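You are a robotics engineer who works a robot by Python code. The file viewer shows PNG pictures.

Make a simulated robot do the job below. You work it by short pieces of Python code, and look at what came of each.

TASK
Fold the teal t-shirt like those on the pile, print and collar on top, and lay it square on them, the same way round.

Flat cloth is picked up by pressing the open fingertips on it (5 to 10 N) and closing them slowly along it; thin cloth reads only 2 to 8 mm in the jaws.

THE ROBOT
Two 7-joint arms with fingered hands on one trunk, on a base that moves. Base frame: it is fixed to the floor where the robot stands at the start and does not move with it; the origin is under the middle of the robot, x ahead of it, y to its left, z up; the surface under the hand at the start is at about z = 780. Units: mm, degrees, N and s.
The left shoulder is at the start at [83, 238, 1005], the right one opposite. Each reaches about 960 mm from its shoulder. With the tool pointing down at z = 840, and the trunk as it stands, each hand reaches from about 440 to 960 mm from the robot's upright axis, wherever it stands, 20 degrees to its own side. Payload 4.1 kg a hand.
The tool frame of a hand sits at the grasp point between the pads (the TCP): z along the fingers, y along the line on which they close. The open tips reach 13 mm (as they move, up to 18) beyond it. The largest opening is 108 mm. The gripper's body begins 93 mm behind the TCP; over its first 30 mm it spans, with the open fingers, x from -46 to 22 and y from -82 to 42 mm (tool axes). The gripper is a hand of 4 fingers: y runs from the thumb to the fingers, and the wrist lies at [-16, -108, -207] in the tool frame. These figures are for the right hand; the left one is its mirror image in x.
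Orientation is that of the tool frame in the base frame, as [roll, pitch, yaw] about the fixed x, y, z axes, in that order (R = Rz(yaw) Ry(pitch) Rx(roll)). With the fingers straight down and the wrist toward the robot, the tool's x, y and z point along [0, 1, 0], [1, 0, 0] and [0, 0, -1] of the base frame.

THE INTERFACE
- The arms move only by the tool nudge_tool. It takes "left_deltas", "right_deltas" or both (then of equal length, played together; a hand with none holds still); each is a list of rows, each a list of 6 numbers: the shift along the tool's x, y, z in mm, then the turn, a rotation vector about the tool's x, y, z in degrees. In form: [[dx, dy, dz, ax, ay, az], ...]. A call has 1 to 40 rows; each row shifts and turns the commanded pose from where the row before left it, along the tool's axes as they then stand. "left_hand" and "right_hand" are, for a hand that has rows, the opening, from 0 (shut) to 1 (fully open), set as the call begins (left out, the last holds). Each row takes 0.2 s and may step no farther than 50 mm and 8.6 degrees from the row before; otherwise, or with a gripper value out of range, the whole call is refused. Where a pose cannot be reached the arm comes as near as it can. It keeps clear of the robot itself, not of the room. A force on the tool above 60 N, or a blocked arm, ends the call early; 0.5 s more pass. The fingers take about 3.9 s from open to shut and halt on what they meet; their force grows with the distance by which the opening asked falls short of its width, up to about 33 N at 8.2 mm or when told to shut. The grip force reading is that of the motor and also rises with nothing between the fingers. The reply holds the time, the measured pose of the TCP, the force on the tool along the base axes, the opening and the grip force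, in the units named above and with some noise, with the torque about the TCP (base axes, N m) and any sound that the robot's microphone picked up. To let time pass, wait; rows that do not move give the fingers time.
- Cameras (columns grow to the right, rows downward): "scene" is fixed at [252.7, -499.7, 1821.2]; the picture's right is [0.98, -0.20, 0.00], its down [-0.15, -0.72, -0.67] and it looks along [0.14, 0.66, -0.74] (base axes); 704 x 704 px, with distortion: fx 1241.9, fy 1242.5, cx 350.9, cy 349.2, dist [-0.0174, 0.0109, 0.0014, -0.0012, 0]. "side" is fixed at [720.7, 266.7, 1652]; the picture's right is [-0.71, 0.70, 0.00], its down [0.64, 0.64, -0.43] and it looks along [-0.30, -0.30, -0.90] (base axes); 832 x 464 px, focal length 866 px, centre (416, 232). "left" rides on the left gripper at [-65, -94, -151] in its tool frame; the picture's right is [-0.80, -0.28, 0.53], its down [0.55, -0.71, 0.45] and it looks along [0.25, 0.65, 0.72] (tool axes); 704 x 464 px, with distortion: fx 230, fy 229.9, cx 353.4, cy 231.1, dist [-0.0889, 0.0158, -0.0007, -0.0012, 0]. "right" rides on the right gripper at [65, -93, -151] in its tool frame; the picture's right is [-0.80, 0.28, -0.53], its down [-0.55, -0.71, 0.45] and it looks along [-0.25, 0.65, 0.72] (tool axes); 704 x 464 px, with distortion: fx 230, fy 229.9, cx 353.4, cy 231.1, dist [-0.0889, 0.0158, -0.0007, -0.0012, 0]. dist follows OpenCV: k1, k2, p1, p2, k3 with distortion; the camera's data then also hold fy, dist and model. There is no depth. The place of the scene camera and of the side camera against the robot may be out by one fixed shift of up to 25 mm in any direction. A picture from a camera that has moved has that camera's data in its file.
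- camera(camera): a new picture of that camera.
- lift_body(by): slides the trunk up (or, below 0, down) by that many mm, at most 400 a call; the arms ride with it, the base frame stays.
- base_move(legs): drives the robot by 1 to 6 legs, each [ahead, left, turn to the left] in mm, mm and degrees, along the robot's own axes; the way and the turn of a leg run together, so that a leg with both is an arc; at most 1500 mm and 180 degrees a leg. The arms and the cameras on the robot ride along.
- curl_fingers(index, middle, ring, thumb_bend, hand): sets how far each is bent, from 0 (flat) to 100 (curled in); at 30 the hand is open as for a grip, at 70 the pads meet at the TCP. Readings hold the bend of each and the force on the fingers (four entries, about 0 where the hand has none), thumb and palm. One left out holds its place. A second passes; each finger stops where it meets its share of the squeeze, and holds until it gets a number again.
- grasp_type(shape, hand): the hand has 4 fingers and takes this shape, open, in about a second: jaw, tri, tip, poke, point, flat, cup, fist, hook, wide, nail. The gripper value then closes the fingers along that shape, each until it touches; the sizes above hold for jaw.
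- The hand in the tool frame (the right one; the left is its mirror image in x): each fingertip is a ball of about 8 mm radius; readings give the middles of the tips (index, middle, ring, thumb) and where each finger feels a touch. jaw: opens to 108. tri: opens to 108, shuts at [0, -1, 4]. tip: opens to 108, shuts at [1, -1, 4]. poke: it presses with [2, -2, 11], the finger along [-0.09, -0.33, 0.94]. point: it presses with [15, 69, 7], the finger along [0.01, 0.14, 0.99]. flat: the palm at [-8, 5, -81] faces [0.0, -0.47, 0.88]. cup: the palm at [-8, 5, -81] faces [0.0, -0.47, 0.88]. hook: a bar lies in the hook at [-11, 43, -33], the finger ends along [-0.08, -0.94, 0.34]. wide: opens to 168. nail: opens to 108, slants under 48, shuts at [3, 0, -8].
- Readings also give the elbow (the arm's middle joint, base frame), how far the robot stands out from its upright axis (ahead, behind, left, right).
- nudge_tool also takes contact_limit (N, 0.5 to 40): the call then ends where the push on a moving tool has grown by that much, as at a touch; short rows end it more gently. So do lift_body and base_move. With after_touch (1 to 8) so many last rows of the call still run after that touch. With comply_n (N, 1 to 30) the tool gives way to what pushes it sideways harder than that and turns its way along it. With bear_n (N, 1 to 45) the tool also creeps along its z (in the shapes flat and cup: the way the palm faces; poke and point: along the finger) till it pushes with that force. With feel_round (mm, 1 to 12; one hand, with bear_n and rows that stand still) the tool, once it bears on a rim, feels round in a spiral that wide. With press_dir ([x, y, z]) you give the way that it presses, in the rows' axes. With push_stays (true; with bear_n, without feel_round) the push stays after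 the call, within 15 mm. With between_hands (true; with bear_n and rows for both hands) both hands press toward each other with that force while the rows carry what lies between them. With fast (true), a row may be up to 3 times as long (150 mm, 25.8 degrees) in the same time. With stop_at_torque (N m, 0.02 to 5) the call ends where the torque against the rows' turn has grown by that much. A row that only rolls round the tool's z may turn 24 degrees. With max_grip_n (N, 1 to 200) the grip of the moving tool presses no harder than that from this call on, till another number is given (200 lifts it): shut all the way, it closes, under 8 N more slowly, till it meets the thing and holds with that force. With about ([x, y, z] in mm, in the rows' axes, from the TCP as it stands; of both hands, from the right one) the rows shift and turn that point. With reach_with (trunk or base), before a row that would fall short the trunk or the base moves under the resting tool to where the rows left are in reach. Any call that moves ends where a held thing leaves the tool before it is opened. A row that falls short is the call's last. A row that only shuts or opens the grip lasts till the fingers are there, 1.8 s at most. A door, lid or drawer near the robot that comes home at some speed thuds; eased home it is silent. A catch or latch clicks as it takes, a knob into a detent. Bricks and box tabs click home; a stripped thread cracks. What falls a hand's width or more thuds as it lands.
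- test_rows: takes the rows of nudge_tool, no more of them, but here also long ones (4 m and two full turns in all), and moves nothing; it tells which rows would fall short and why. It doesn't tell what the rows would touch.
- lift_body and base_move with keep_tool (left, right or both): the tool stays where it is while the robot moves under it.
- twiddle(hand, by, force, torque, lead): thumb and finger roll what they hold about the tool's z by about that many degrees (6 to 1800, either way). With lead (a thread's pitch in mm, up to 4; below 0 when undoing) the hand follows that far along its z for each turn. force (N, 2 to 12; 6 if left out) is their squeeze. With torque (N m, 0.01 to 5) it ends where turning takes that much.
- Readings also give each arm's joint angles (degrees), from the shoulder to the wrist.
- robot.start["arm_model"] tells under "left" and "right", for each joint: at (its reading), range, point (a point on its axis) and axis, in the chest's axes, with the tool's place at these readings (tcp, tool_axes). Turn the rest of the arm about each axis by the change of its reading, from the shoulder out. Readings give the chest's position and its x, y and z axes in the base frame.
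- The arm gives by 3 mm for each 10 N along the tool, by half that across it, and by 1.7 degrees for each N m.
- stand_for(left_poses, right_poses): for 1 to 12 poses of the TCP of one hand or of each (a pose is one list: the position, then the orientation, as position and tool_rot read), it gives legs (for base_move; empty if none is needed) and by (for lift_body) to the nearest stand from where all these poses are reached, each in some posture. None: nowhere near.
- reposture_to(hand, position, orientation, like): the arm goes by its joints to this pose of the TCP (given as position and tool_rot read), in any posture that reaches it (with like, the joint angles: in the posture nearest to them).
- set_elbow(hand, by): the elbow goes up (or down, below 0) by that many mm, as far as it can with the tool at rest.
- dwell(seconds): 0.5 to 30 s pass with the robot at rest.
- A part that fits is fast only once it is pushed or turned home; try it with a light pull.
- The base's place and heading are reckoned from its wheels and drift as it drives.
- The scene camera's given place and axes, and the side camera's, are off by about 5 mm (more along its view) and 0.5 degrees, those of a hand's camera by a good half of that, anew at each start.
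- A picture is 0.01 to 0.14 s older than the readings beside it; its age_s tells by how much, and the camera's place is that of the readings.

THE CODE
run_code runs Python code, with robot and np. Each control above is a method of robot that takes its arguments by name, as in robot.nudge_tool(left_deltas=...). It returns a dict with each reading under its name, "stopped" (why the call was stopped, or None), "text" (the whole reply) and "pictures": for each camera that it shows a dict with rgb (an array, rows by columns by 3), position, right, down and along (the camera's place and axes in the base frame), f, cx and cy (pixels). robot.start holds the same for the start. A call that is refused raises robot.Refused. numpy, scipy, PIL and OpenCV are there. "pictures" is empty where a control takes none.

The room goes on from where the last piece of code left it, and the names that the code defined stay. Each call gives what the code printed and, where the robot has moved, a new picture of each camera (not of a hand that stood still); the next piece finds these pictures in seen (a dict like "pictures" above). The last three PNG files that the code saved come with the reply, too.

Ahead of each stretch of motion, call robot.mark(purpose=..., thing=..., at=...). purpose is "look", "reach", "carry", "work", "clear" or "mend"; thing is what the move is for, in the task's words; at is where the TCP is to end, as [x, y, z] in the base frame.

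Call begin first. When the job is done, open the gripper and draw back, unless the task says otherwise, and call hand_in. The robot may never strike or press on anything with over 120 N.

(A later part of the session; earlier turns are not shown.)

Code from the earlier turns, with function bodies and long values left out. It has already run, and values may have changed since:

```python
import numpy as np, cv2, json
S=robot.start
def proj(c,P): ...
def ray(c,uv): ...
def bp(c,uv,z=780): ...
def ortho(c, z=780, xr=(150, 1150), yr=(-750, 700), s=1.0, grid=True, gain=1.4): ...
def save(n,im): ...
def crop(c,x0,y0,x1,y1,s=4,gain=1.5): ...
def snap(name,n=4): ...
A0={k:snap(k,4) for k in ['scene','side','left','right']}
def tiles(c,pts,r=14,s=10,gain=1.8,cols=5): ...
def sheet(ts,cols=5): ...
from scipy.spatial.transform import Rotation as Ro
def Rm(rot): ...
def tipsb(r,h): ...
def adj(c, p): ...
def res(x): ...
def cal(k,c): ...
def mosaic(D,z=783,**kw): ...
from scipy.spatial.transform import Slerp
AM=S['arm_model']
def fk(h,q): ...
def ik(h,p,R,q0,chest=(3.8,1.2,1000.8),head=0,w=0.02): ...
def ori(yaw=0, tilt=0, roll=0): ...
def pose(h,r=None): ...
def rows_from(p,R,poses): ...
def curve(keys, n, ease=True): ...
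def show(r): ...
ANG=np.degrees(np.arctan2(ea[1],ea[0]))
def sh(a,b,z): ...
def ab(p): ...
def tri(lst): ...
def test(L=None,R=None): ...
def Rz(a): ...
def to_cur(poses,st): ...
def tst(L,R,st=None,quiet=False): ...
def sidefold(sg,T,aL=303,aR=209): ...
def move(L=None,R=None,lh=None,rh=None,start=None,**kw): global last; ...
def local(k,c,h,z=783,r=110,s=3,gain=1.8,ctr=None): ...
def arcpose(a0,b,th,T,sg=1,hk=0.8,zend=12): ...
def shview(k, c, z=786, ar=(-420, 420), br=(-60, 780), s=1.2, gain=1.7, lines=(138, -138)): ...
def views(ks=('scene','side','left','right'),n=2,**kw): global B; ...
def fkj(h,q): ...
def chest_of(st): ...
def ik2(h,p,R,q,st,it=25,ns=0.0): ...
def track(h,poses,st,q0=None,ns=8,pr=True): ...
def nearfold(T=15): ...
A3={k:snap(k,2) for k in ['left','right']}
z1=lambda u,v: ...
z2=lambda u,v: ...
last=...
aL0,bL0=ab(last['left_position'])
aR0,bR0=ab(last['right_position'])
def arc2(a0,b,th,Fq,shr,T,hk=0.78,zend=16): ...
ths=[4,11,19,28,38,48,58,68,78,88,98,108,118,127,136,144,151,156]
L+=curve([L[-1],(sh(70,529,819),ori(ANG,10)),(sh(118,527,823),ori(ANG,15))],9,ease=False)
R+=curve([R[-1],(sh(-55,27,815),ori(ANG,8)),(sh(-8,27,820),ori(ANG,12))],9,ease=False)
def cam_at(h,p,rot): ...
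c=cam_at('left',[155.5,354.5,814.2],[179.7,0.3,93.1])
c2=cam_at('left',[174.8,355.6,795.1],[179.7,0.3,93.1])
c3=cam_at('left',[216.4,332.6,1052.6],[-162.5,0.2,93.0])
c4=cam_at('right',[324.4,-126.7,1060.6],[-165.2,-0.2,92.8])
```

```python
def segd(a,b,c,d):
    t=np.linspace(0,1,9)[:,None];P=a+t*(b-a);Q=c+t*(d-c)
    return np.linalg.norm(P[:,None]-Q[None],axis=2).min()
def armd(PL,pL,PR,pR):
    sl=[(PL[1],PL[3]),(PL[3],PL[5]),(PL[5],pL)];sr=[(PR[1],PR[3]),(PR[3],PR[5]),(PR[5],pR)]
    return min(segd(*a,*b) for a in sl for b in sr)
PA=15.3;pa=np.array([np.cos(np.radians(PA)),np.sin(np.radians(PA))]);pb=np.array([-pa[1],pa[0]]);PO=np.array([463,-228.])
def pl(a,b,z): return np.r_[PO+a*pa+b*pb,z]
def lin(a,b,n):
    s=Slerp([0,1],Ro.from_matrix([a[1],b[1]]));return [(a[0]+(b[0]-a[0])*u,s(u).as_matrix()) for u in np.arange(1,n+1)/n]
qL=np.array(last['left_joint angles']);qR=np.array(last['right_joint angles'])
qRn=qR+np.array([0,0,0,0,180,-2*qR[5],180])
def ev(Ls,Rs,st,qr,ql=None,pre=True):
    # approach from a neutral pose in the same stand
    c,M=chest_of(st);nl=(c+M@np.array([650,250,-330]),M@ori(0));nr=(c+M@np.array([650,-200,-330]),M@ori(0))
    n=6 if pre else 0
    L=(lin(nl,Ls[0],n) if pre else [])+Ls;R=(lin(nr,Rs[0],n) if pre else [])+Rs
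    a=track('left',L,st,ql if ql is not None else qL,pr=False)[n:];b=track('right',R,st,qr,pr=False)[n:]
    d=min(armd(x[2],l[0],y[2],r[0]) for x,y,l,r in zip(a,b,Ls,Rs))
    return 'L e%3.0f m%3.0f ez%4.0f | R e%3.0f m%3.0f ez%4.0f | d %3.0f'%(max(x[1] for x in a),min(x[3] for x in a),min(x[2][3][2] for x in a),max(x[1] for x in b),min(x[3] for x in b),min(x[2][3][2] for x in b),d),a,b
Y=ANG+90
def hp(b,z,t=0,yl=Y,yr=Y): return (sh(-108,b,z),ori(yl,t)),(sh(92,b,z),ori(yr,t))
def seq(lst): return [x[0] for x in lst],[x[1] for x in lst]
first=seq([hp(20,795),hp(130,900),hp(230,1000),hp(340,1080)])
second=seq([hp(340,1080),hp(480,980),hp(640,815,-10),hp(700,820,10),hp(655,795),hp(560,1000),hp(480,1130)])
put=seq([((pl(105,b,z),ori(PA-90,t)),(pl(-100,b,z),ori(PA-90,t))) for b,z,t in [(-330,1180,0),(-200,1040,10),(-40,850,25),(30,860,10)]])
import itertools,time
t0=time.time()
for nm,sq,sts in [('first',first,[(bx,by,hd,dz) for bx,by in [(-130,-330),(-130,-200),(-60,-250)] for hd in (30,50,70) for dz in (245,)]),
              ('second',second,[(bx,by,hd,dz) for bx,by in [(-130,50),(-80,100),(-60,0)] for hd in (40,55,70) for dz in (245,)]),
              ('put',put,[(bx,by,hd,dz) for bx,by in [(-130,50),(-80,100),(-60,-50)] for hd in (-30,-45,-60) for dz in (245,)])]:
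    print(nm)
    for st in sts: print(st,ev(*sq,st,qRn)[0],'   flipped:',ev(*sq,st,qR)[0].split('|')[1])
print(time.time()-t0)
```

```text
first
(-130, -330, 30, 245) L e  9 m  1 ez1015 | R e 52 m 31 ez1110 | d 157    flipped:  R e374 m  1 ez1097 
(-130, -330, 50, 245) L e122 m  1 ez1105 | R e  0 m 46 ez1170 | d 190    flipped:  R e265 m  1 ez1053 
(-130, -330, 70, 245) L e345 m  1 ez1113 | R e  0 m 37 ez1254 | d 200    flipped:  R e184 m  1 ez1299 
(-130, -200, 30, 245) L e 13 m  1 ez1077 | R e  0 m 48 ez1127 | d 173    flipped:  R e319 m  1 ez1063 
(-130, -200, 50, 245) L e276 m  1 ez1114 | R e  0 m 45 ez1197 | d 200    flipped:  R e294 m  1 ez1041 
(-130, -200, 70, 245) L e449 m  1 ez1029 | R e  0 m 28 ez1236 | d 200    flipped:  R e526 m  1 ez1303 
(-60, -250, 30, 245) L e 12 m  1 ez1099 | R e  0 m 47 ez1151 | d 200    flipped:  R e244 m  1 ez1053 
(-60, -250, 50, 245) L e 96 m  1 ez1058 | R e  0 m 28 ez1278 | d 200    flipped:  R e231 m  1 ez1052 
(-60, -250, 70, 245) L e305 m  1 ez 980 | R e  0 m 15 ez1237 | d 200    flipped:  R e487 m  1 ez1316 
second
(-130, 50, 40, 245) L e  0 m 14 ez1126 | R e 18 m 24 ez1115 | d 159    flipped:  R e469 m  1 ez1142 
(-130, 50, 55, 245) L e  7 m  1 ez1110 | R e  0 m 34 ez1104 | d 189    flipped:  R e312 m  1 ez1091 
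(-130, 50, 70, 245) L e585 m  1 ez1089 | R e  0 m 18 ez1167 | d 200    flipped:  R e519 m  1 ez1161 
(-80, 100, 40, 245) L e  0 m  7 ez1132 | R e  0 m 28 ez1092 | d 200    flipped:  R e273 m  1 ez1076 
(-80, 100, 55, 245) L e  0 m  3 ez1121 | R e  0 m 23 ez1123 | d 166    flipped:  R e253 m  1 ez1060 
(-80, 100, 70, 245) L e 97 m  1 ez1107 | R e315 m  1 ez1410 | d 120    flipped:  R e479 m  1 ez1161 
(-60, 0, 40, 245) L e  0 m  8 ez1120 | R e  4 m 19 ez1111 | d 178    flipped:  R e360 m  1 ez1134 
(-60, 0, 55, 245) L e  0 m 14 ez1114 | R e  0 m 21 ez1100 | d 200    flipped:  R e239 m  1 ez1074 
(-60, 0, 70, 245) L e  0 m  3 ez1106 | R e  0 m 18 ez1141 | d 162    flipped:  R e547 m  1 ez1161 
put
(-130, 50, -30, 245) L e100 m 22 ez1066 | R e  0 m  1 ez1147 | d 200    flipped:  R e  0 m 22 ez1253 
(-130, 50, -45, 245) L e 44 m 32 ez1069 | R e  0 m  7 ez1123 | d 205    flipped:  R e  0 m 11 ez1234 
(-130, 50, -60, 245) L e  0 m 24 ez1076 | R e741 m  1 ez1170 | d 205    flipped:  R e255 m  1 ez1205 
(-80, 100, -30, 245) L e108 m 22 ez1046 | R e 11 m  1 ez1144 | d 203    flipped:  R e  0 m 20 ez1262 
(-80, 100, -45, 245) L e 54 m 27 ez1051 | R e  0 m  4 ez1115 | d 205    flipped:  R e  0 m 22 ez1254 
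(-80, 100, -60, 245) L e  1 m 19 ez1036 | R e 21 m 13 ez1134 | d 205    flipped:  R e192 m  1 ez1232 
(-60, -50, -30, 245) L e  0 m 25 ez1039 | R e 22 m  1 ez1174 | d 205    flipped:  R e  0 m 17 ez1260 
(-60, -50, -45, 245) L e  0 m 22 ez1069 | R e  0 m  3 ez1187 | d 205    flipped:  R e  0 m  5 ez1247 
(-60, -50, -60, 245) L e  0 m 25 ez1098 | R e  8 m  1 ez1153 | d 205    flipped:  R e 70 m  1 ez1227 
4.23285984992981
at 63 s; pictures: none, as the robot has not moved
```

```python
def ik3(h,p,R,q,st,it=30,wz=True):
    c,M=chest_of(st);pc=M.T@(p-c);Rl=M.T@R;rg=AM[h]['_rg'];q=np.array(q,float);q0=q.copy()
    for k in range(it):
        e,Re,P,J=fkj(h,q);err=np.r_[pc-e,200*Ro.from_matrix(Rl@Re.T).as_rotvec()]
        lo=np.maximum(0,35-(q-rg[:,0]));hi=np.maximum(0,35-(rg[:,1]-q));w=np.full(7,0.004);w[3]=0.0005
        W=w*((lo>0)|(hi>0))+0.002
        H=J.T@J+np.diag(W+0.01);g=J.T@err+w*(lo-hi)+0.002*(q0-q)*0.3
        dq=np.linalg.solve(H,g);mx=np.abs(dq).max()
        if mx>10: dq*=10/mx
        q=np.clip(q+dq,rg[:,0]+1,rg[:,1]-1)
    e,Re,P,J=fkj(h,q);err=np.linalg.norm(np.r_[pc-e,200*Ro.from_matrix(Rl@Re.T).as_rotvec()])
    return q,err,P@M.T+c
def track(h,poses,st,q0=None,pr=True,it=10):
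    q=np.array(q0 if q0 is not None else last[h+'_joint angles']);out=[]
    for i,(p,R) in enumerate(poses):
        s=st[i] if isinstance(st,list) else st
        q,e,P=ik3(h,p,R,q,s,it=it);rg=AM[h]['_rg'];mg=np.minimum(q-rg[:,0],rg[:,1]-q).min();out.append((q,e,P,mg))
        if pr: print('  ',h[0],p.round(),q.round(),'err %.0f mg %.0f'%(e,mg),'elb',P[3].round())
    return out
def dens(P,n=3):
    o=[P[0]]
    for a,b in zip(P[:-1],P[1:]): o+=lin(a,b,n)
    return o
def ev2(sq,st,qr): return ev(dens(sq[0]),dens(sq[1]),st,qr)
t0=time.time()
for yl in (Y,Y-25):
    first=seq([hp(20,795,yl=yl),hp(180,950,yl=yl),hp(340,1080,yl=yl)])
    print('first',yl)
    for st in [(bx,by,hd,245) for bx,by in [(-130,-250),(-70,-250),(-70,-150),(-130,-120)] for hd in (20,32,45)]: print(st,ev2(first,st,qRn)[0])
print('second')
for st in [(bx,by,hd,245) for bx,by in [(-80,120),(-70,40),(-60,-50)] for hd in (35,45,55)]: print(st,ev2(second,st,qRn)[0])
print('put')
for st in [(bx,by,hd,245) for bx,by in [(-70,0),(-70,-100),(-130,-100),(-130,-200)] for hd in (-35,-47,-60)]: print(st,ev2(put,st,qRn)[0])
print(time.time()-t0)
```

```text
first 93.11366318934235
(-130, -250, 20, 245) L e  3 m  1 ez1096 | R e 60 m 14 ez1137 | d 128
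(-130, -250, 32, 245) L e  0 m  7 ez1106 | R e  0 m 22 ez1167 | d 149
(-130, -250, 45, 245) L e154 m  1 ez1124 | R e  0 m 46 ez1209 | d 200
(-70, -250, 20, 245) L e 33 m  1 ez1085 | R e  6 m 18 ez1165 | d 153
(-70, -250, 32, 245) L e  8 m  1 ez1104 | R e  0 m 50 ez1204 | d 200
(-70, -250, 45, 245) L e 37 m  1 ez1104 | R e  0 m  2 ez1270 | d 200
(-70, -150, 20, 245) L e 51 m  1 ez1088 | R e  0 m 49 ez1181 | d 190
(-70, -150, 32, 245) L e 36 m  1 ez1116 | R e  0 m 41 ez1220 | d 199
(-70, -150, 45, 245) L e198 m  1 ez1103 | R e  0 m 17 ez1270 | d 198
(-130, -120, 20, 245) L e 16 m  1 ez1111 | R e  0 m 47 ez1154 | d 154
(-130, -120, 32, 245) L e194 m  1 ez1123 | R e  0 m 44 ez1187 | d 180
(-130, -120, 45, 245) L e326 m  1 ez1123 | R e  0 m 28 ez1255 | d 198
first 68.11366318934235
(-130, -250, 20, 245) L e  0 m 11 ez1097 | R e 60 m 14 ez1137 | d 166
(-130, -250, 32, 245) L e  0 m 14 ez1112 | R e  0 m 22 ez1167 | d 191
(-130, -250, 45, 245) L e 42 m  1 ez1112 | R e  0 m 46 ez1209 | d 200
(-70, -250, 20, 245) L e  0 m  5 ez1080 | R e  6 m 18 ez1165 | d 196
(-70, -250, 32, 245) L e  0 m 10 ez1093 | R e  0 m 50 ez1204 | d 200
(-70, -250, 45, 245) L e  0 m  5 ez1105 | R e  0 m  2 ez1270 | d 200
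(-70, -150, 20, 245) L e  0 m  3 ez1089 | R e  0 m 49 ez1181 | d 200
(-70, -150, 32, 245) L e  0 m  4 ez1096 | R e  0 m 41 ez1220 | d 200
(-70, -150, 45, 245) L e126 m  1 ez1099 | R e  0 m 17 ez1270 | d 200
(-130, -120, 20, 245) L e  0 m  9 ez1109 | R e  0 m 47 ez1154 | d 193
(-130, -120, 32, 245) L e 95 m  1 ez1120 | R e  0 m 44 ez1187 | d 200
(-130, -120, 45, 245) L e251 m  1 ez1111 | R e  0 m 28 ez1255 | d 200
second
(-80, 120, 35, 245) L e  0 m  2 ez1174 | R e  0 m 30 ez1120 | d 197
(-80, 120, 45, 245) L e  0 m  8 ez1170 | R e  0 m 25 ez1136 | d 184
(-80, 120, 55, 245) L e  8 m  1 ez1157 | R e  0 m 22 ez1157 | d 156
(-70, 40, 35, 245) L e  0 m  5 ez1169 | R e  4 m 20 ez1115 | d 175
(-70, 40, 45, 245) L e  0 m 12 ez1171 | R e  0 m 26 ez1122 | d 200
(-70, 40, 55, 245) L e  0 m 10 ez1161 | R e  0 m 21 ez1138 | d 192
(-60, -50, 35, 245) L e  0 m  8 ez1172 | R e 86 m 23 ez1108 | d 162
(-60, -50, 45, 245) L e  0 m 15 ez1172 | R e1164 m  1 ez1125 | d  18
(-60, -50, 55, 245) L e  0 m 19 ez1162 | R e  0 m 25 ez1122 | d 200
put
(-70, 0, -35, 245) L e1113 m  1 ez1329 | R e  3 m  1 ez1214 | d  29
(-70, 0, -47, 245) L e  0 m 24 ez1031 | R e  0 m  9 ez1201 | d 205
(-70, 0, -60, 245) L e  0 m 22 ez1061 | R e  0 m  4 ez1185 | d 205
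(-70, -100, -35, 245) L e  0 m 24 ez1048 | R e 16 m  1 ez1228 | d 205
(-70, -100, -47, 245) L e  0 m 21 ez1077 | R e  1 m  1 ez1219 | d 205
(-70, -100, -60, 245) L e  0 m 20 ez1108 | R e109 m  1 ez1189 | d 205
(-130, -100, -35, 245) L e  0 m 30 ez1072 | R e  0 m  6 ez1219 | d 205
(-130, -100, -47, 245) L e  0 m 28 ez1106 | R e 35 m  1 ez1195 | d 205
(-130, -100, -60, 245) L e  0 m 25 ez1133 | R e174 m  1 ez1183 | d 205
(-130, -200, -35, 245) L e  0 m 31 ez1122 | R e 65 m  1 ez1220 | d 205
(-130, -200, -47, 245) L e  0 m 29 ez1196 | R e181 m  1 ez1210 | d 205
(-130, -200, -60, 245) L e  0 m 25 ez1293 | R e292 m  1 ez1246 | d 205
3.0066068172454834
at 63 s; pictures: none, as the robot has not moved
```

```python
YL=ANG+55;YR=ANG+98
first=seq([hp(20,900,yl=YL,yr=YR),hp(20,795,yl=YL,yr=YR),hp(180,950,yl=YL,yr=YR),hp(340,1080,yl=YL,yr=YR)])
for st in [(bx,by,hd,245) for bx,by in [(-130,-250),(-100,-250),(-100,-200),(-100,-300)] for hd in (25,32,38)]: print(st,ev2(first,st,qRn)[0])
SA=(-100,-250,32,245);SB=(-70,40,45,245)
s,a,b=ev2(first,SA,qRn)
for x,y in zip(a[::3],b[::3]): print(x[0].round(),x[2][3].round(),'|',y[0].round(),y[2][3].round())
sts=[tuple(np.array(SA)+(np.array(SB)-SA)*u) for u in np.linspace(0,1,6)]
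a2=track('left',[first[0][-1]]*6,sts,a[-1][0]);b2=track('right',[first[1][-1]]*6,sts,b[-1][0])
qRpre=b[0][0]
```

```text
(-130, -250, 25, 245) L e  0 m 21 ez1166 | R e 40 m 20 ez1137 | d 198
(-130, -250, 32, 245) L e  0 m 16 ez1160 | R e 14 m 23 ez1152 | d 200
(-130, -250, 38, 245) L e  0 m  9 ez1156 | R e  0 m 38 ez1169 | d 200
(-100, -250, 25, 245) L e  0 m 17 ez1165 | R e 21 m 14 ez1145 | d 200
(-100, -250, 32, 245) L e  0 m 18 ez1161 | R e  0 m 36 ez1163 | d 200
(-100, -250, 38, 245) L e  0 m 12 ez1157 | R e  0 m 48 ez1182 | d 200
(-100, -200, 25, 245) L e  0 m 16 ez1164 | R e  0 m 38 ez1154 | d 200
(-100, -200, 32, 245) L e  0 m 11 ez1158 | R e  0 m 49 ez1174 | d 200
(-100, -200, 38, 245) L e  0 m  5 ez1154 | R e  0 m 46 ez1194 | d 200
(-100, -300, 25, 245) L e  0 m 19 ez1168 | R e 61 m 15 ez1137 | d 200
(-100, -300, 32, 245) L e  0 m 23 ez1164 | R e 25 m 16 ez1153 | d 200
(-100, -300, 38, 245) L e  0 m 18 ez1160 | R e  0 m 21 ez1170 | d 200
[  95.    0. -102.   99.   64.  -92.  150.] [ 234.   66. 1253.] | [ 65.  64. -77.  91. 111. -43. -43.] [ 472. -501. 1227.]
[  82.   -5. -109.   88.   54.  -89.  148.] [ 221.   53. 1161.] | [ 58.  56. -77.  81. 111. -39. -51.] [ 468. -474. 1163.]
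[  98.   23. -106.  114.   60.  -85.  144.] [ 181.  196. 1317.] | [ 76.  47. -78.  78. 108. -47. -32.] [ 485. -368. 1237.]
[ 107.   47. -106.  117.   67.  -77.  123.] [  69.  283. 1412.] | [ 92.  21. -71.  38. 112. -64. -39.] [ 421. -183. 1289.]
   l [ 399.  178. 1080.] [ 107.   47. -106.  117.   67.  -77.  123.] err 0 mg 27 elb [  69.  283. 1412.]
   l [ 399.  178. 1080.] [ 109.   39. -103.  118.   69.  -80.  128.] err 0 mg 26 elb [  95.  311. 1417.]
   l [ 399.  178. 1080.] [ 113.   30. -101.  118.   73.  -81.  134.] err 0 mg 26 elb [ 119.  329. 1428.]
   l [ 399.  178. 1080.] [117.  21. -99. 116.  77. -82. 138.] err 0 mg 28 elb [ 140.  340. 1438.]
   l [ 399.  178. 1080.] [121.  13. -97. 113.  81. -82. 141.] err 0 mg 31 elb [ 155.  347. 1445.]
   l [ 399.  178. 1080.] [126.   4. -93. 109.  85. -82. 143.] err 0 mg 27 elb [ 166.  352. 1448.]
   r [ 598.  189. 1080.] [ 92.  21. -71.  37. 112. -64. -39.] err 0 mg 35 elb [ 420. -183. 1289.]
   r [ 598.  189. 1080.] [ 88.  40. -76.  68. 111. -56. -26.] err 0 mg 53 elb [ 482. -222. 1300.]
   r [ 598.  189. 1080.] [ 86.  55. -77.  85. 110. -52. -21.] err 0 mg 54 elb [ 508. -232. 1312.]
   r [ 598.  189. 1080.] [ 83.  68. -77.  97. 110. -50. -20.] err 0 mg 47 elb [ 517. -235. 1322.]
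   r [ 598.  189. 1080.] [ 80.  80. -77. 107. 112. -48. -21.] err 0 mg 37 elb [ 514. -232. 1334.]
   r [ 598.  189. 1080.] [ 77.  93. -77. 114. 116. -47. -26.] err 0 mg 30 elb [ 498. -223. 1349.]
at 63 s; pictures: none, as the robot has not moved
```

```python
def leg_to(x,y,hd):
    c=last['robot x, y, heading'];ph=hd-c[2];D=np.array([x-c[0],y-c[1],0])
    k=1 if abs(ph)<0.5 else np.radians(ph/2)/np.sin(np.radians(ph/2))
    v=Rz(-c[2]-ph/2)@D*k;return [float(v[0]),float(v[1]),float(ph)]
robot.mark(purpose='reach',thing='hem corners of the teal t-shirt',at=[float(v) for v in sh(-108,20,795)])
L=curve([pose('left'),(np.array([580,340,890.]),ori(5,8)),(np.array([400,90,930.]),ori(15,0))],11)
R=curve([pose('right'),(np.array([495,-140,890.]),ori(3,6)),(np.array([410,-270,950.]),ori(3,0))],11)
if 'every' in tst(L,R):
    move(L,R)
    A4={k:snap(k,2) for k in ['scene','side','left','right']}
    print(leg_to(*SA[:3]))
    last=robot.base_move(legs=[leg_to(*SA[:3])]);show(last)
views(ar=(-240,180),s=1.15,lines=(120,-145))
```

```text
None every row is in reach
stopped: None t 65.9
left [400.1, 89.2, 929.9] [179.9, 0.2, 105.2] F [-0.7, -0.7, 0.2] w 41.3 gf 0.1 ff [0.0, 0.0, 0.1, 0.0, 0.0, 0.0] 
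   tips [[-7.1, 28.3, 3.7], [10.0, 27.6, 4.8], [28.8, 29.5, 0.7], [2.4, -28.5, 3.0]] q [52.8, 31.5, -58.9, 103.9, 24.3, -95.5, 84.3] elb [118.0, 366.0, 1068.0]
right [408.8, -271.3, 951.0] [-179.9, -0.2, 92.9] F [-0.6, -0.7, 0.3] w 42.3 gf 0.1 ff [0.1, 0.0, 0.0, 0.0, 0.1, 0.0] 
   tips [[9.4, 28.7, 3.7], [-9.5, 28.7, 3.7], [-28.5, 28.7, 0.2], [-1.9, -28.7, 2.4]] q [69.9, 66.1, -75.0, 92.0, -117.9, 51.0, -130.4] elb [70.0, -517.0, 1256.0]
base [-279.2, 1.7, 0.1] chest [-275.0, -0.1, 1245.2]
[103.96347797169454, -295.23189118837206, 31.9]
stopped: None t 68.7
left [425.6, 182.6, 930.3] [179.8, 0.2, 137.6] F [1.4, 0.4, 0.4] w 41.3 gf 0.0 ff [0.1, 0.0, 0.0, 0.0, 0.0, 0.1] 
   tips [[-7.1, 28.3, 3.7], [10.0, 27.6, 4.8], [28.8, 29.5, 0.7], [2.4, -28.5, 3.0]] q [52.8, 31.5, -58.9, 103.9, 24.3, -95.5, 84.3] elb [39.0, 265.0, 1068.0]
right [626.7, -116.4, 950.9] [-179.9, -0.2, 125.3] F [0.5, -0.5, -0.5] w 42.3 gf 0.0 ff [0.0, 0.0, 0.0, 0.0, 0.0, 0.1] 
   tips [[9.4, 28.7, 3.7], [-9.5, 28.7, 3.7], [-28.5, 28.7, 0.2], [-1.9, -28.7, 2.4]] q [69.9, 66.0, -75.0, 91.9, -117.9, 51.0, -130.4] elb [472.0, -505.0, 1255.0]
base [-103.6, -257.5, 32.2] chest [-96.0, -254.9, 1245.2]
at 69 s; pictures: scene, right, left, side, v.png
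```

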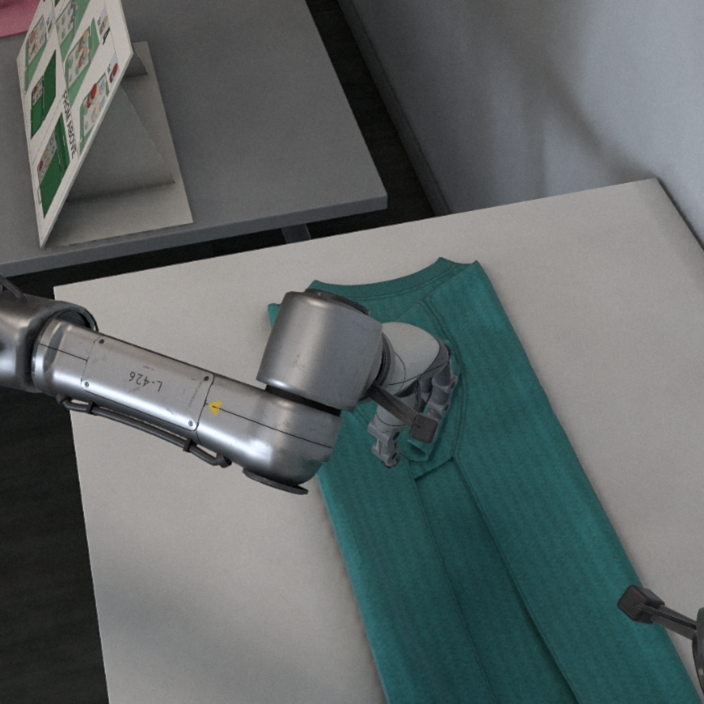

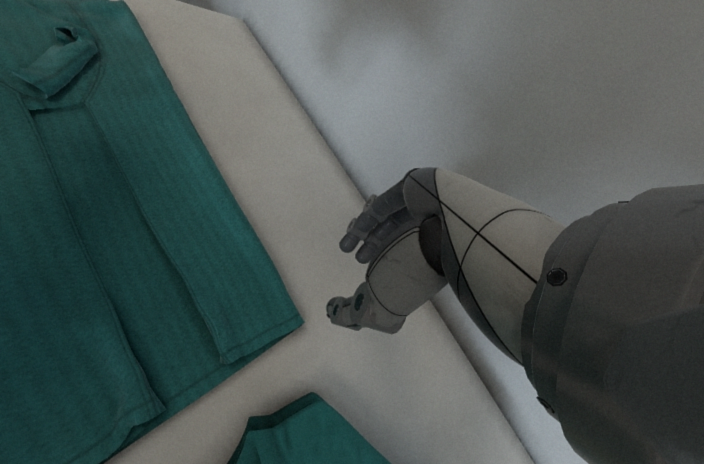

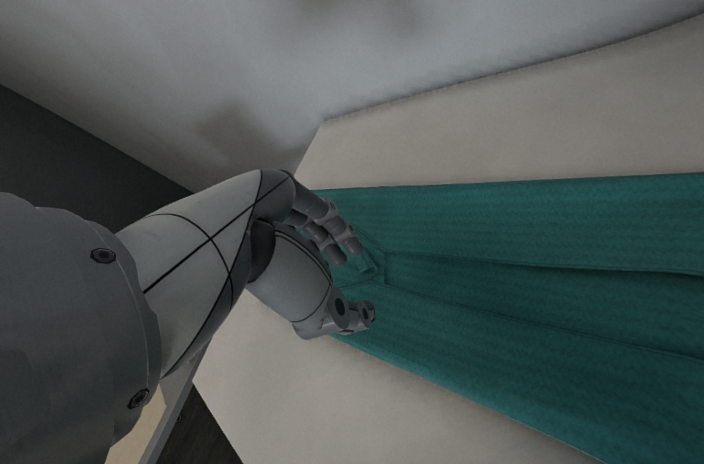

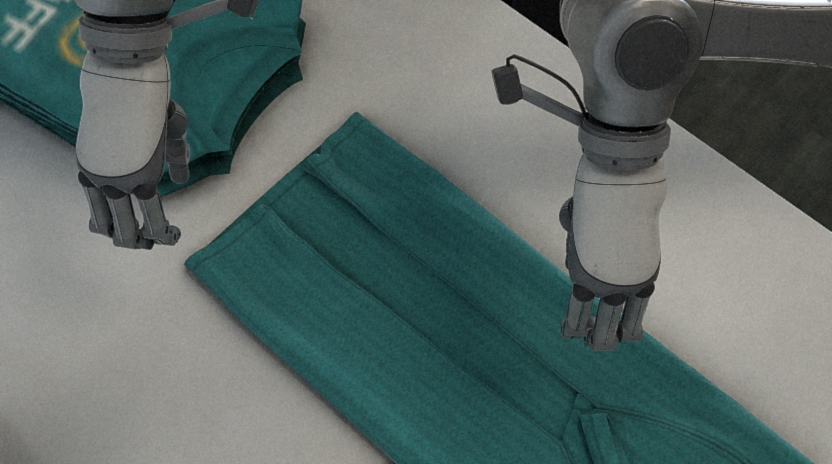

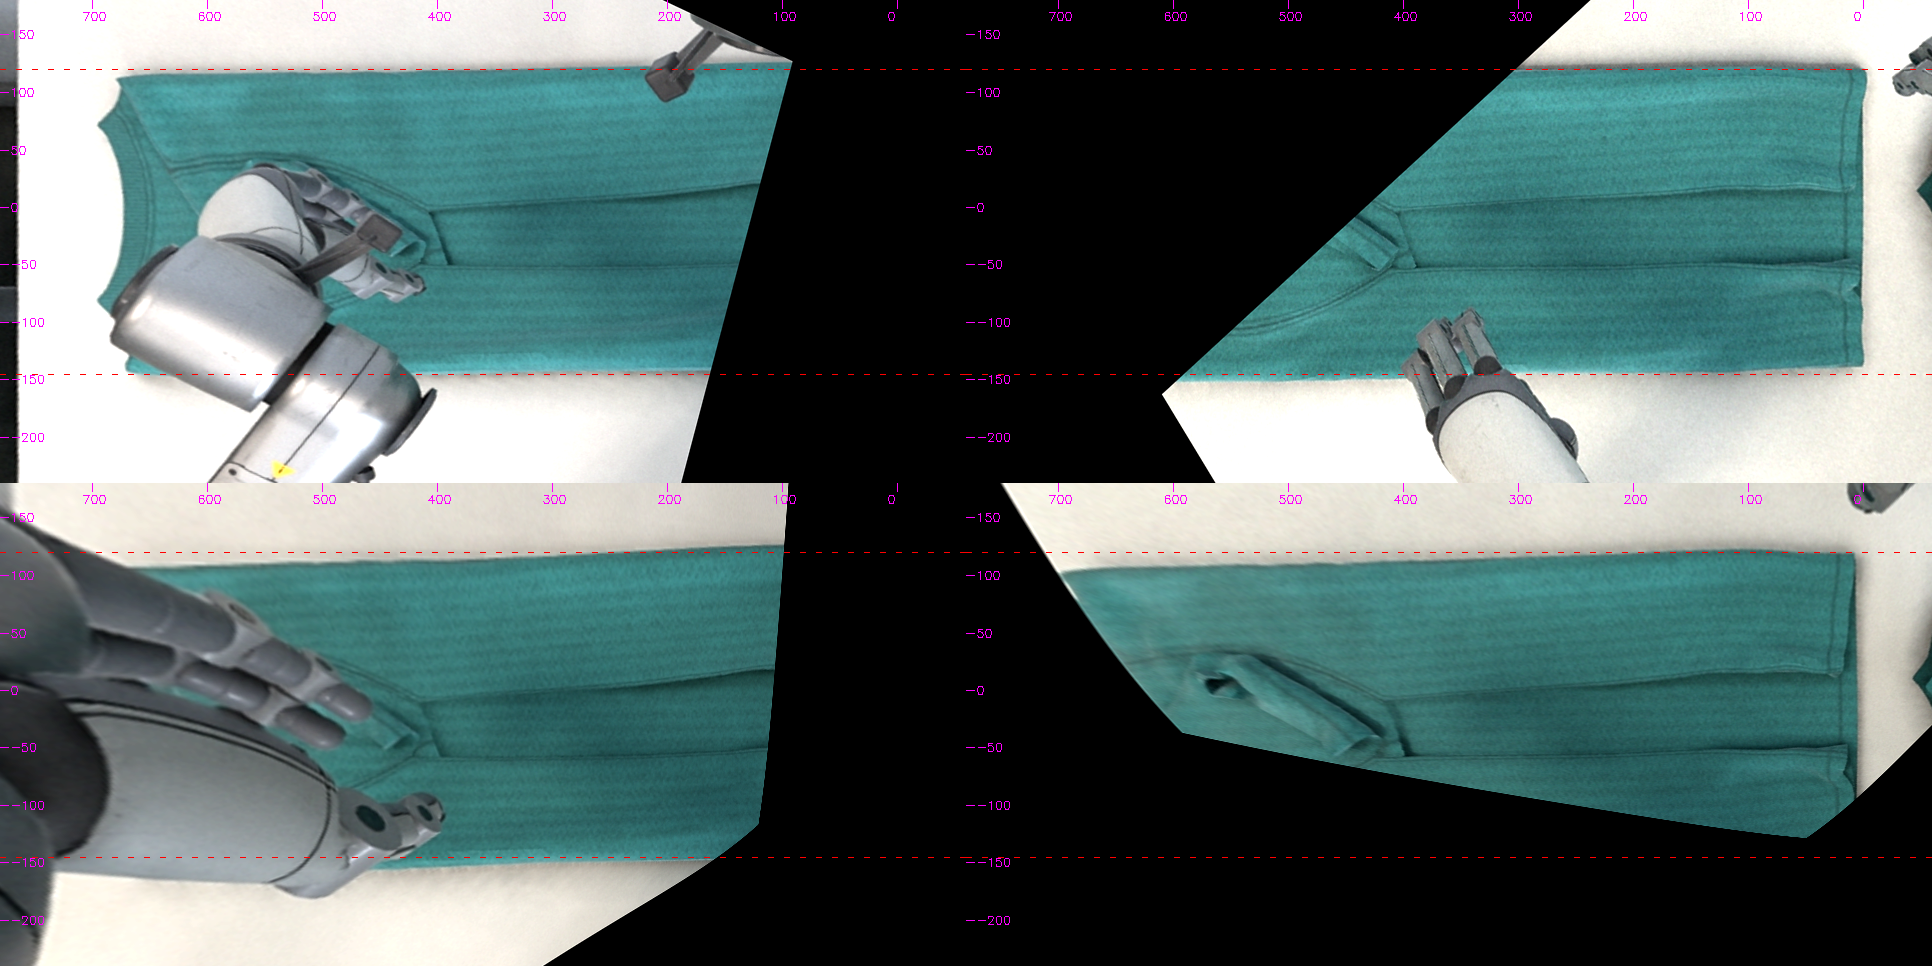

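```python
def cur_st():
    c=last['robot x, y, heading'];return (c[0],c[1],c[2],last['chest position'][2]-1000.8)
st=cur_st();tgt=(sh(88,25,915),ori(ANG+95))
qt,e,P=ik3('right',*tgt,qRpre,st);print(qt,e,P[3])
c,M=chest_of(st);q0=np.array(last['right_joint angles'])
for u in np.linspace(0,1,9):
    e_,R_,P_,_=fkj('right',q0+(qt-q0)*u);print(round(u,2),M@e_+c,(M@R_)[:,2].round(2),M@P_[5]+c)
def rpy(R): return [float(v) for v in Ro.from_matrix(R).as_euler('xyz',degrees=True)]
print(rpy(tgt[1]))
# does the present wrist posture do as well?
Rr=[tgt,(sh(88,25,795),tgt[1]),(sh(88,340,1080),tgt[1])];tst(None,Rr)
```

```text
[ 67.1  64.7 -78.1  93.1 108.7 -41.4 -35.7] 0.004696555001913222 [ 470.6 -505.  1237.3]
0.0 [ 623.3 -118.   957.1] [ 0.  0. -1.] [ 543.2 -195.1 1163.1]
0.12 [ 537.8  -39.3 1006.4] [-0.4  0.4 -0.8] [ 536.2 -187.3 1187.8]
0.25 [ 516.8   19.7 1099.7] [-0.6  0.8 -0.3] [ 544.5 -183.8 1212.2]
0.38 [ 567.5   44.5 1183.9] [-0.3  0.9  0.2] [ 565.7 -185.3 1228.8]
0.5 [ 660.6   32.1 1212.8] [0.2 0.9 0.4] [ 594.2 -191.6 1232.1]
0.62 [ 744.7   -8.4 1169.1] [0.7 0.7 0.2] [ 622.5 -201.5 1219.9]
0.75 [ 772.1  -59.1 1073.1] [ 0.9  0.4 -0.3] [ 643.3 -213.  1193.8]
0.88 [ 722.4 -102.   971.8] [ 0.6  0.1 -0.8] [ 650.8 -223.5 1158.7]
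1.0 [ 611.4 -125.8  915. ] [-0.  0. -1.] [ 642.7 -230.8 1121.9]
[-180.0, 0.0, -171.88633681065764]
None right hand would fall short: row 1, 2, 3 (row 1: joint 7 at its end (1 is at the shoulder); short by 25.0 mm and 38.0 degrees; another posture of the arm reaches the last
at 69 s; pictures: scene, side
```

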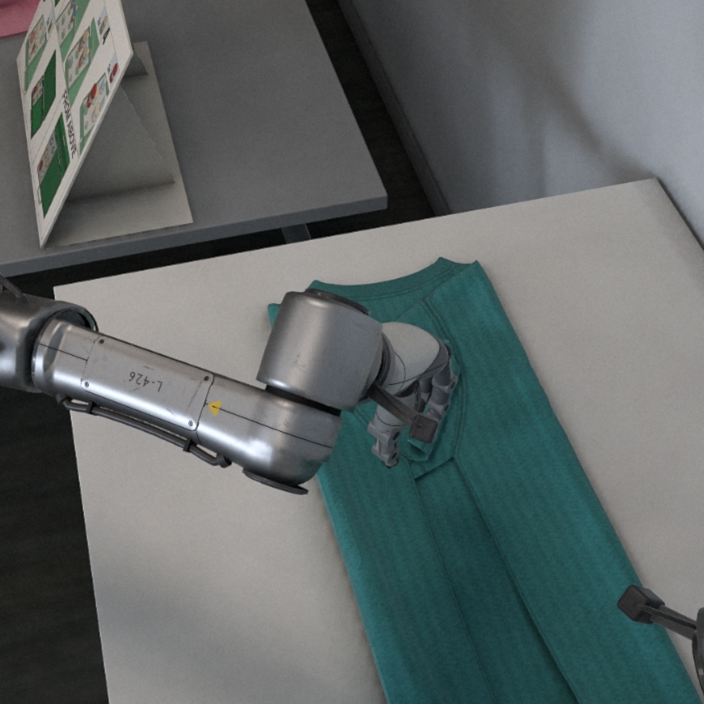

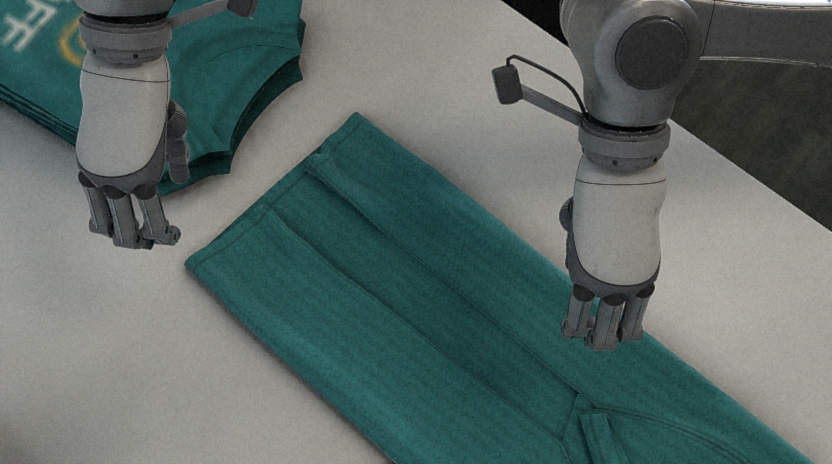

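```python
robot.mark(purpose='reach',thing='far hem corner of the teal t-shirt',at=[float(v) for v in sh(88,25,795)])
try:
    last=robot.reposture_to(hand='right',position=[float(v) for v in tgt[0]],orientation=rpy(tgt[1]),like=[float(v) for v in qt]);show(last)
except robot.Refused as e: print('refused',e)
```

```text
stopped: None t 73.9
left [425.9, 182.7, 930.0] [179.8, 0.2, 137.6] F [1.6, 0.5, -0.6] w 41.3 gf 0.0 ff [0.1, 0.0, 0.0, 0.0, 0.0, 0.1] 
   tips [[-7.1, 28.3, 3.7], [10.0, 27.6, 4.8], [28.8, 29.5, 0.7], [2.4, -28.5, 3.0]] q [52.8, 31.4, -59.0, 103.8, 24.2, -95.4, 84.3] elb [39.0, 265.0, 1069.0]
right [611.8, -125.6, 915.3] [179.8, -0.2, -171.9] F [-0.7, -0.7, -0.5] w 42.3 gf 0.0 ff [0.0, 0.1, 0.0, 0.0, 0.1, 0.0] 
   tips [[9.4, 28.7, 3.7], [-9.5, 28.7, 3.7], [-28.5, 28.7, 0.2], [-1.9, -28.7, 2.4]] q [64.5, 65.3, -74.1, 94.8, 105.8, -42.8, -33.8] elb [469.0, -513.0, 1229.0]
base [-103.6, -257.5, 32.2] chest [-95.7, -255.1, 1246.1]
at 74 s; pictures: scene, right, side
```

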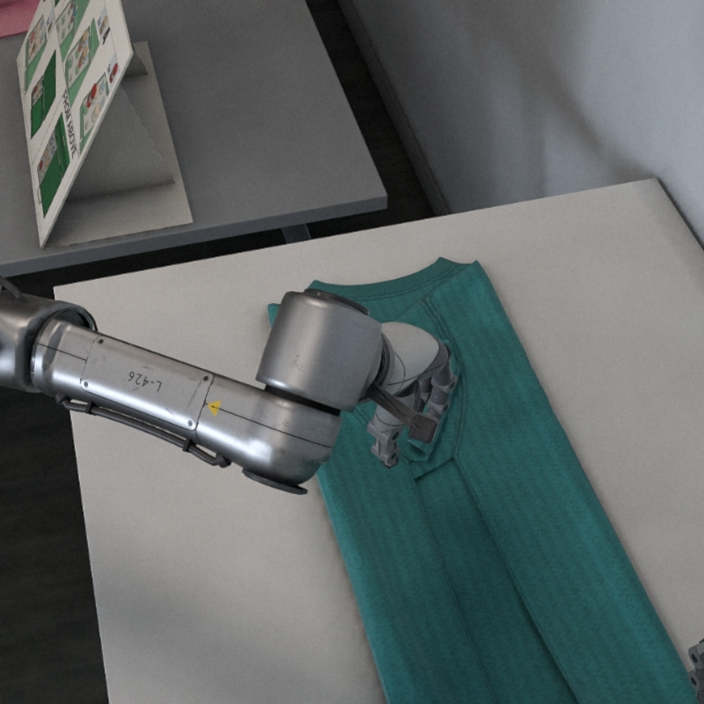

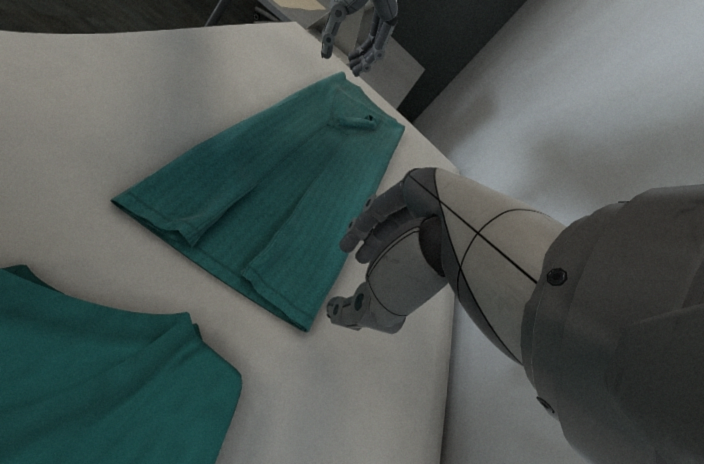

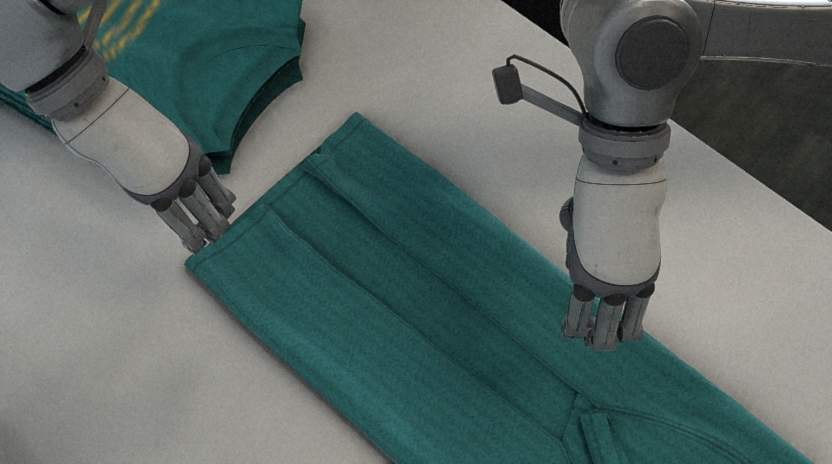

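```python
c=snap('right',3);cr=cal('right',c);cd=cal('side',A4['side'])
pts={'nHem':(111,200),'fHem':(307,333),'nFlap':(193,245),'fFlap':(240,274),'nSh':(343,72),'fSh':(406,125),'pColF':(189,313),'pShF':(241,375),'pColN':(26,265)}
save('t.png',sheet(tiles(c,pts,r=14,s=9,gain=2.2)+tiles(A4['side'],{'nHem':(357,111),'fHem':(184,263)},r=14,s=9,gain=1.8),6))
for n,uv in pts.items(): print(n,ab(bp(cr,[uv],786 if n[0]!='p' else 822)[0]))
print('side',ab(bp(cd,[(357,111)],786)[0]),ab(bp(cd,[(184,263)],786)[0]))
save('v.png',shview('right',c,ar=(-240,180),br=(-120,720),s=1.6,lines=(120,-145),gain=2))
YL=ANG+60;YR=ANG+95
L=curve([pose('left'),(sh(-108,90,870),ori(YL,2)),(sh(-110,22,820),ori(YL,3))],8)+[(sh(-110,22,795),ori(YL,3)),(sh(-100,39,795),ori(YL,3))]
R=curve([pose('right'),(sh(76,21,820),ori(YR,3))],8)+[(sh(76,21,795),ori(YR,3)),(sh(75,41,795),ori(YR,3))]
for b,z in [(100,890),(200,1000),(345,1085)]: L.append((sh(-100,b,z),ori(YL,0)));R.append((sh(75,b,z),ori(YR,0)))
tst(L,R);a=track('left',L,cur_st());b=track('right',R,cur_st())
```

```text
nHem [-142.5    7.6]
fHem [118.2   7.6]
nFlap [-48.5  19.4]
fFlap [12.5 22.7]
nSh [-154.8  692.4]
fSh [101.  715.4]
pColF [  2.9 -43.9]
pShF [ 71.1 -64.1]
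pColN [-108.5  -74.7]
side [-138.9    1.3] [119.3  -1.1]
None every row is in reach
   l [423. 152. 929.] [ 57.  31. -66. 105.  27. -96.  93.] err 0 mg 19 elb [  57.  266. 1091.]
   l [420. 110. 925.] [ 63.  30. -75. 107.  31. -98. 105.] err 0 mg 17 elb [  84.  260. 1118.]
   l [416.  60. 915.] [ 71.  27. -86. 108.  38. -99. 120.] err 0 mg 16 elb [ 122.  241. 1156.]
   l [414.   8. 900.] [ 81.  20. -96. 107.  47. -96. 135.] err 0 mg 19 elb [ 166.  200. 1199.]
   l [412. -42. 882.] [  86.   12. -103.  104.   54.  -94.  146.] err 0 mg 21 elb [ 199.  147. 1220.]
   l [412. -85. 863.] [  88.    5. -105.   99.   58.  -93.  151.] err 0 mg 21 elb [ 217.   98. 1218.]
   l [ 413. -118.  839.] [  88.   -1. -107.   94.   59.  -93.  152.] err 0 mg 20 elb [ 223.   63. 1200.]
   l [ 414. -140.  820.] [  86.   -5. -108.   89.   58.  -93.  152.] err 0 mg 18 elb [ 223.   39. 1181.]
   l [ 414. -140.  795.] [  82.   -7. -109.   86.   55.  -93.  151.] err 0 mg 16 elb [ 217.   36. 1156.]
   l [ 423. -122.  795.] [  81.   -5. -108.   85.   53.  -92.  149.] err 0 mg 18 elb [ 214.   49. 1155.]
   l [420. -61. 890.] [  91.    9. -104.  101.   61.  -90.  148.] err 0 mg 24 elb [ 212.  123. 1247.]
   l [ 414.   39. 1000.] [ 102.   27. -103.  113.   68.  -86.  141.] err 0 mg 29 elb [ 164.  196. 1356.]
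   l [ 406.  184. 1085.] [ 106.   46. -104.  113.   69.  -80.  123.] err 0 mg 31 elb [  73.  273. 1407.]
   r [ 611. -126.  908.] [ 64.  64. -74.  93. 107. -43. -36.] err 0 mg 51 elb [ 468. -508. 1221.]
   r [ 609. -127.  896.] [ 63.  63. -74.  92. 106. -42. -36.] err 0 mg 52 elb [ 468. -508. 1215.]
   r [ 608. -127.  883.] [ 61.  63. -74.  92. 106. -41. -37.] err 0 mg 52 elb [ 467. -508. 1207.]
   r [ 606. -128.  868.] [ 60.  62. -74.  91. 106. -39. -38.] err 0 mg 53 elb [ 466. -507. 1199.]
   r [ 604. -129.  853.] [ 59.  61. -74.  90. 106. -38. -40.] err 0 mg 54 elb [ 464. -507. 1190.]
   r [ 602. -129.  839.] [ 57.  61. -74.  89. 106. -37. -41.] err 0 mg 55 elb [ 463. -506. 1181.]
   r [ 601. -130.  828.] [ 56.  60. -74.  89. 106. -36. -42.] err 0 mg 55 elb [ 462. -505. 1174.]
   r [ 600. -130.  820.] [ 56.  60. -74.  88. 106. -36. -43.] err 0 mg 56 elb [ 461. -504. 1169.]
   r [ 600. -130.  795.] [ 54.  57. -74.  85. 107. -35. -46.] err 0 mg 57 elb [ 458. -497. 1153.]
   r [ 598. -111.  795.] [ 55.  55. -75.  84. 105. -35. -43.] err 0 mg 59 elb [ 461. -482. 1151.]
   r [594. -52. 890.] [ 67.  55. -78.  89. 101. -40. -28.] err 0 mg 55 elb [ 478. -447. 1207.]
   r [ 589.   48. 1000.] [ 79.  47. -76.  81. 103. -49. -21.] err 0 mg 61 elb [ 482. -368. 1256.]
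   r [ 581.  193. 1085.] [ 91.  22. -70.  45. 107. -61. -29.] err 0 mg 43 elb [ 424. -200. 1288.]
at 74 s; pictures: scene, side, t.png, v.png
```

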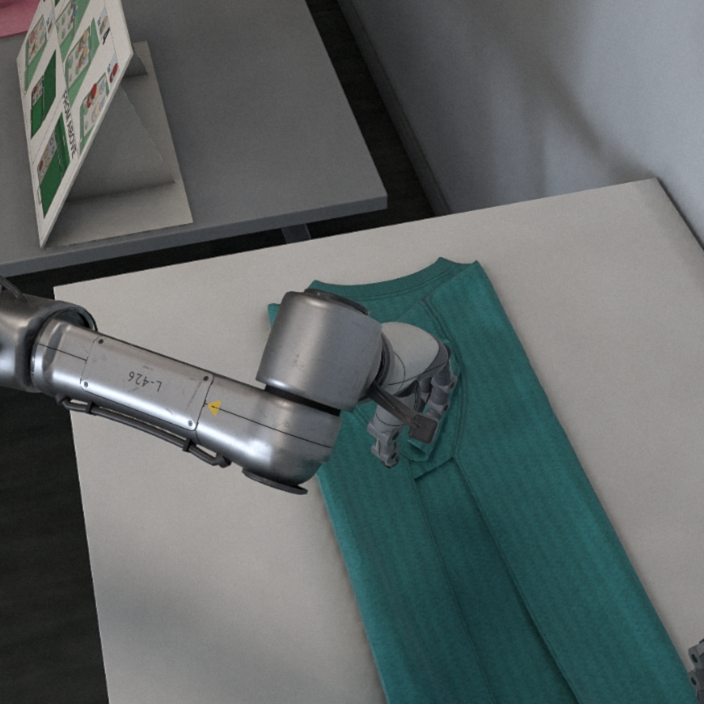

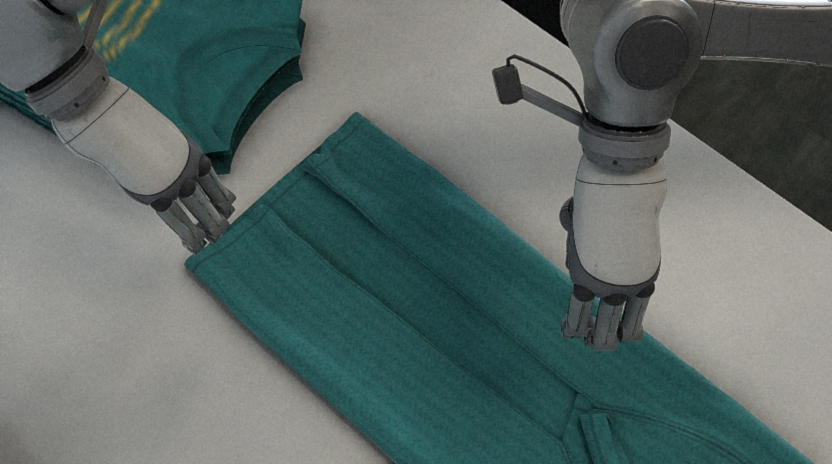

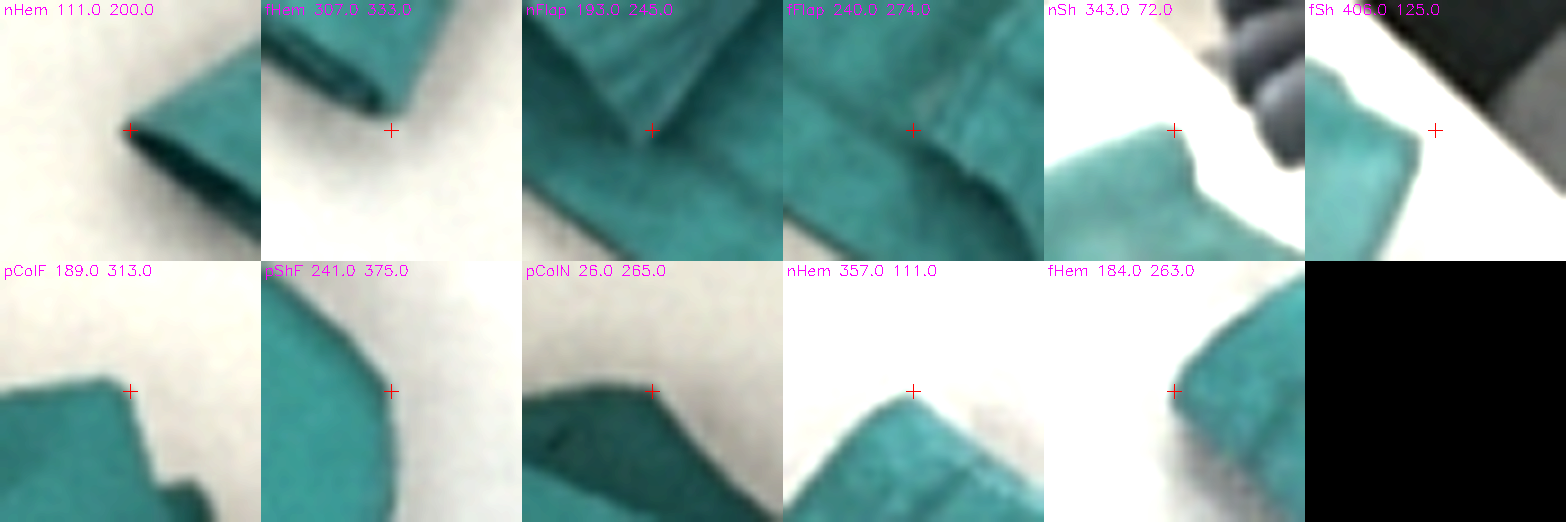

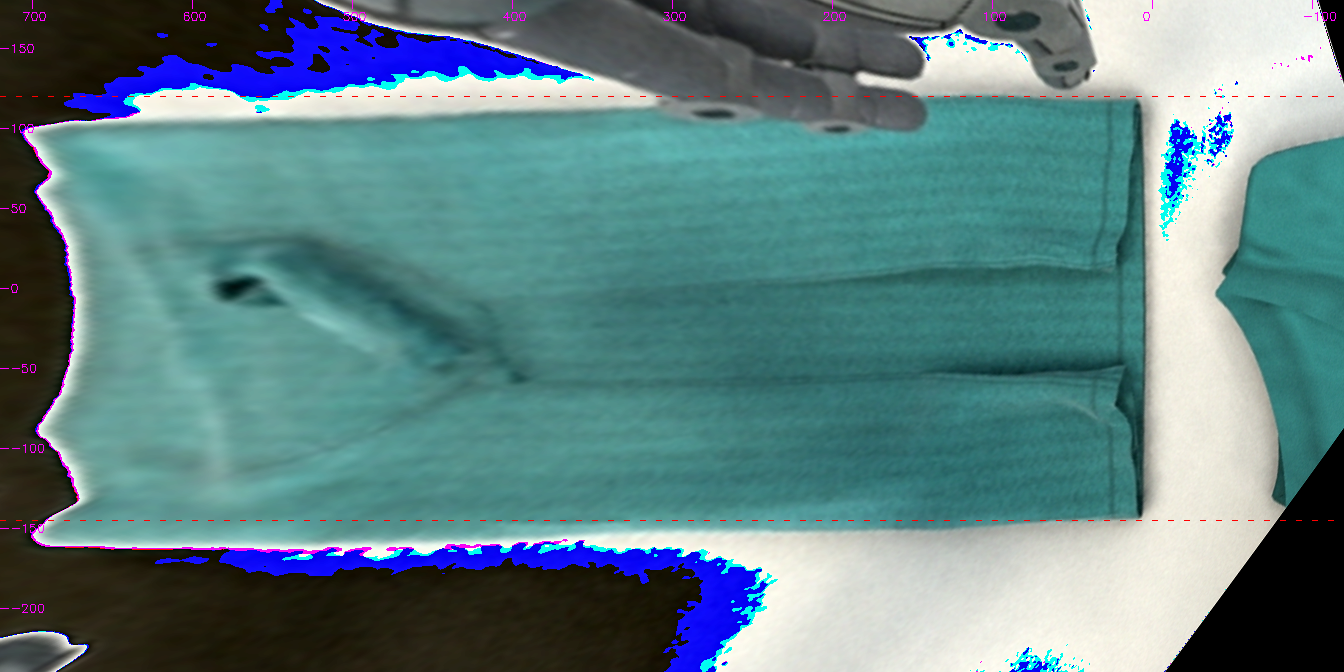

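```python
robot.mark(purpose='reach',thing='hem corners of the teal t-shirt',at=[float(v) for v in sh(-112,22,795)])
L=curve([pose('left'),(sh(-110,90,872),ori(YL,2)),(sh(-112,22,822),ori(YL,3))],13)
R=curve([pose('right'),(sh(74,22,822),ori(YR,3))],13)
if 'every' in tst(L,R):
    move(L,R,0.40,0.40)
    B={k:snap(k,2) for k in ['left','right']}
    save('c1.png',np.hstack([local('left',B['left'],'left',z=784),local('right',B['right'],'right',z=784)]))
```

```text
None every row is in reach
stopped: None t 77.1
left [411.4, -139.8, 822.3] [177.1, 0.0, 153.2] F [1.3, 0.5, -0.4] w 42.7 gf 0.1 ff [0.0, 0.0, 0.1, 0.0, 0.0, 0.1] 
   tips [[-8.2, 29.0, 3.9], [10.7, 29.4, 4.3], [28.0, 29.5, 0.6], [1.7, -29.5, 3.3]] q [73.0, -3.5, -97.5, 89.5, 44.0, -105.2, 143.9] elb [197.0, 60.0, 1111.0]
right [597.6, -130.3, 821.6] [177.2, 0.1, -171.8] F [0.1, -0.7, -0.6] w 43.8 gf 0.0 ff [0.1, 0.0, 0.0, 0.1, 0.0, 0.0] 
   tips [[9.4, 28.7, 3.7], [-10.3, 28.9, 3.8], [-27.9, 29.9, 0.4], [-1.9, -28.7, 2.4]] q [56.1, 60.8, -74.7, 90.9, 104.1, -34.9, -40.0] elb [462.0, -510.1, 1174.0]
base [-103.6, -257.5, 32.2] chest [-95.4, -256.4, 1245.4]
at 77 s; pictures: scene, right, left, side, c1.png
```

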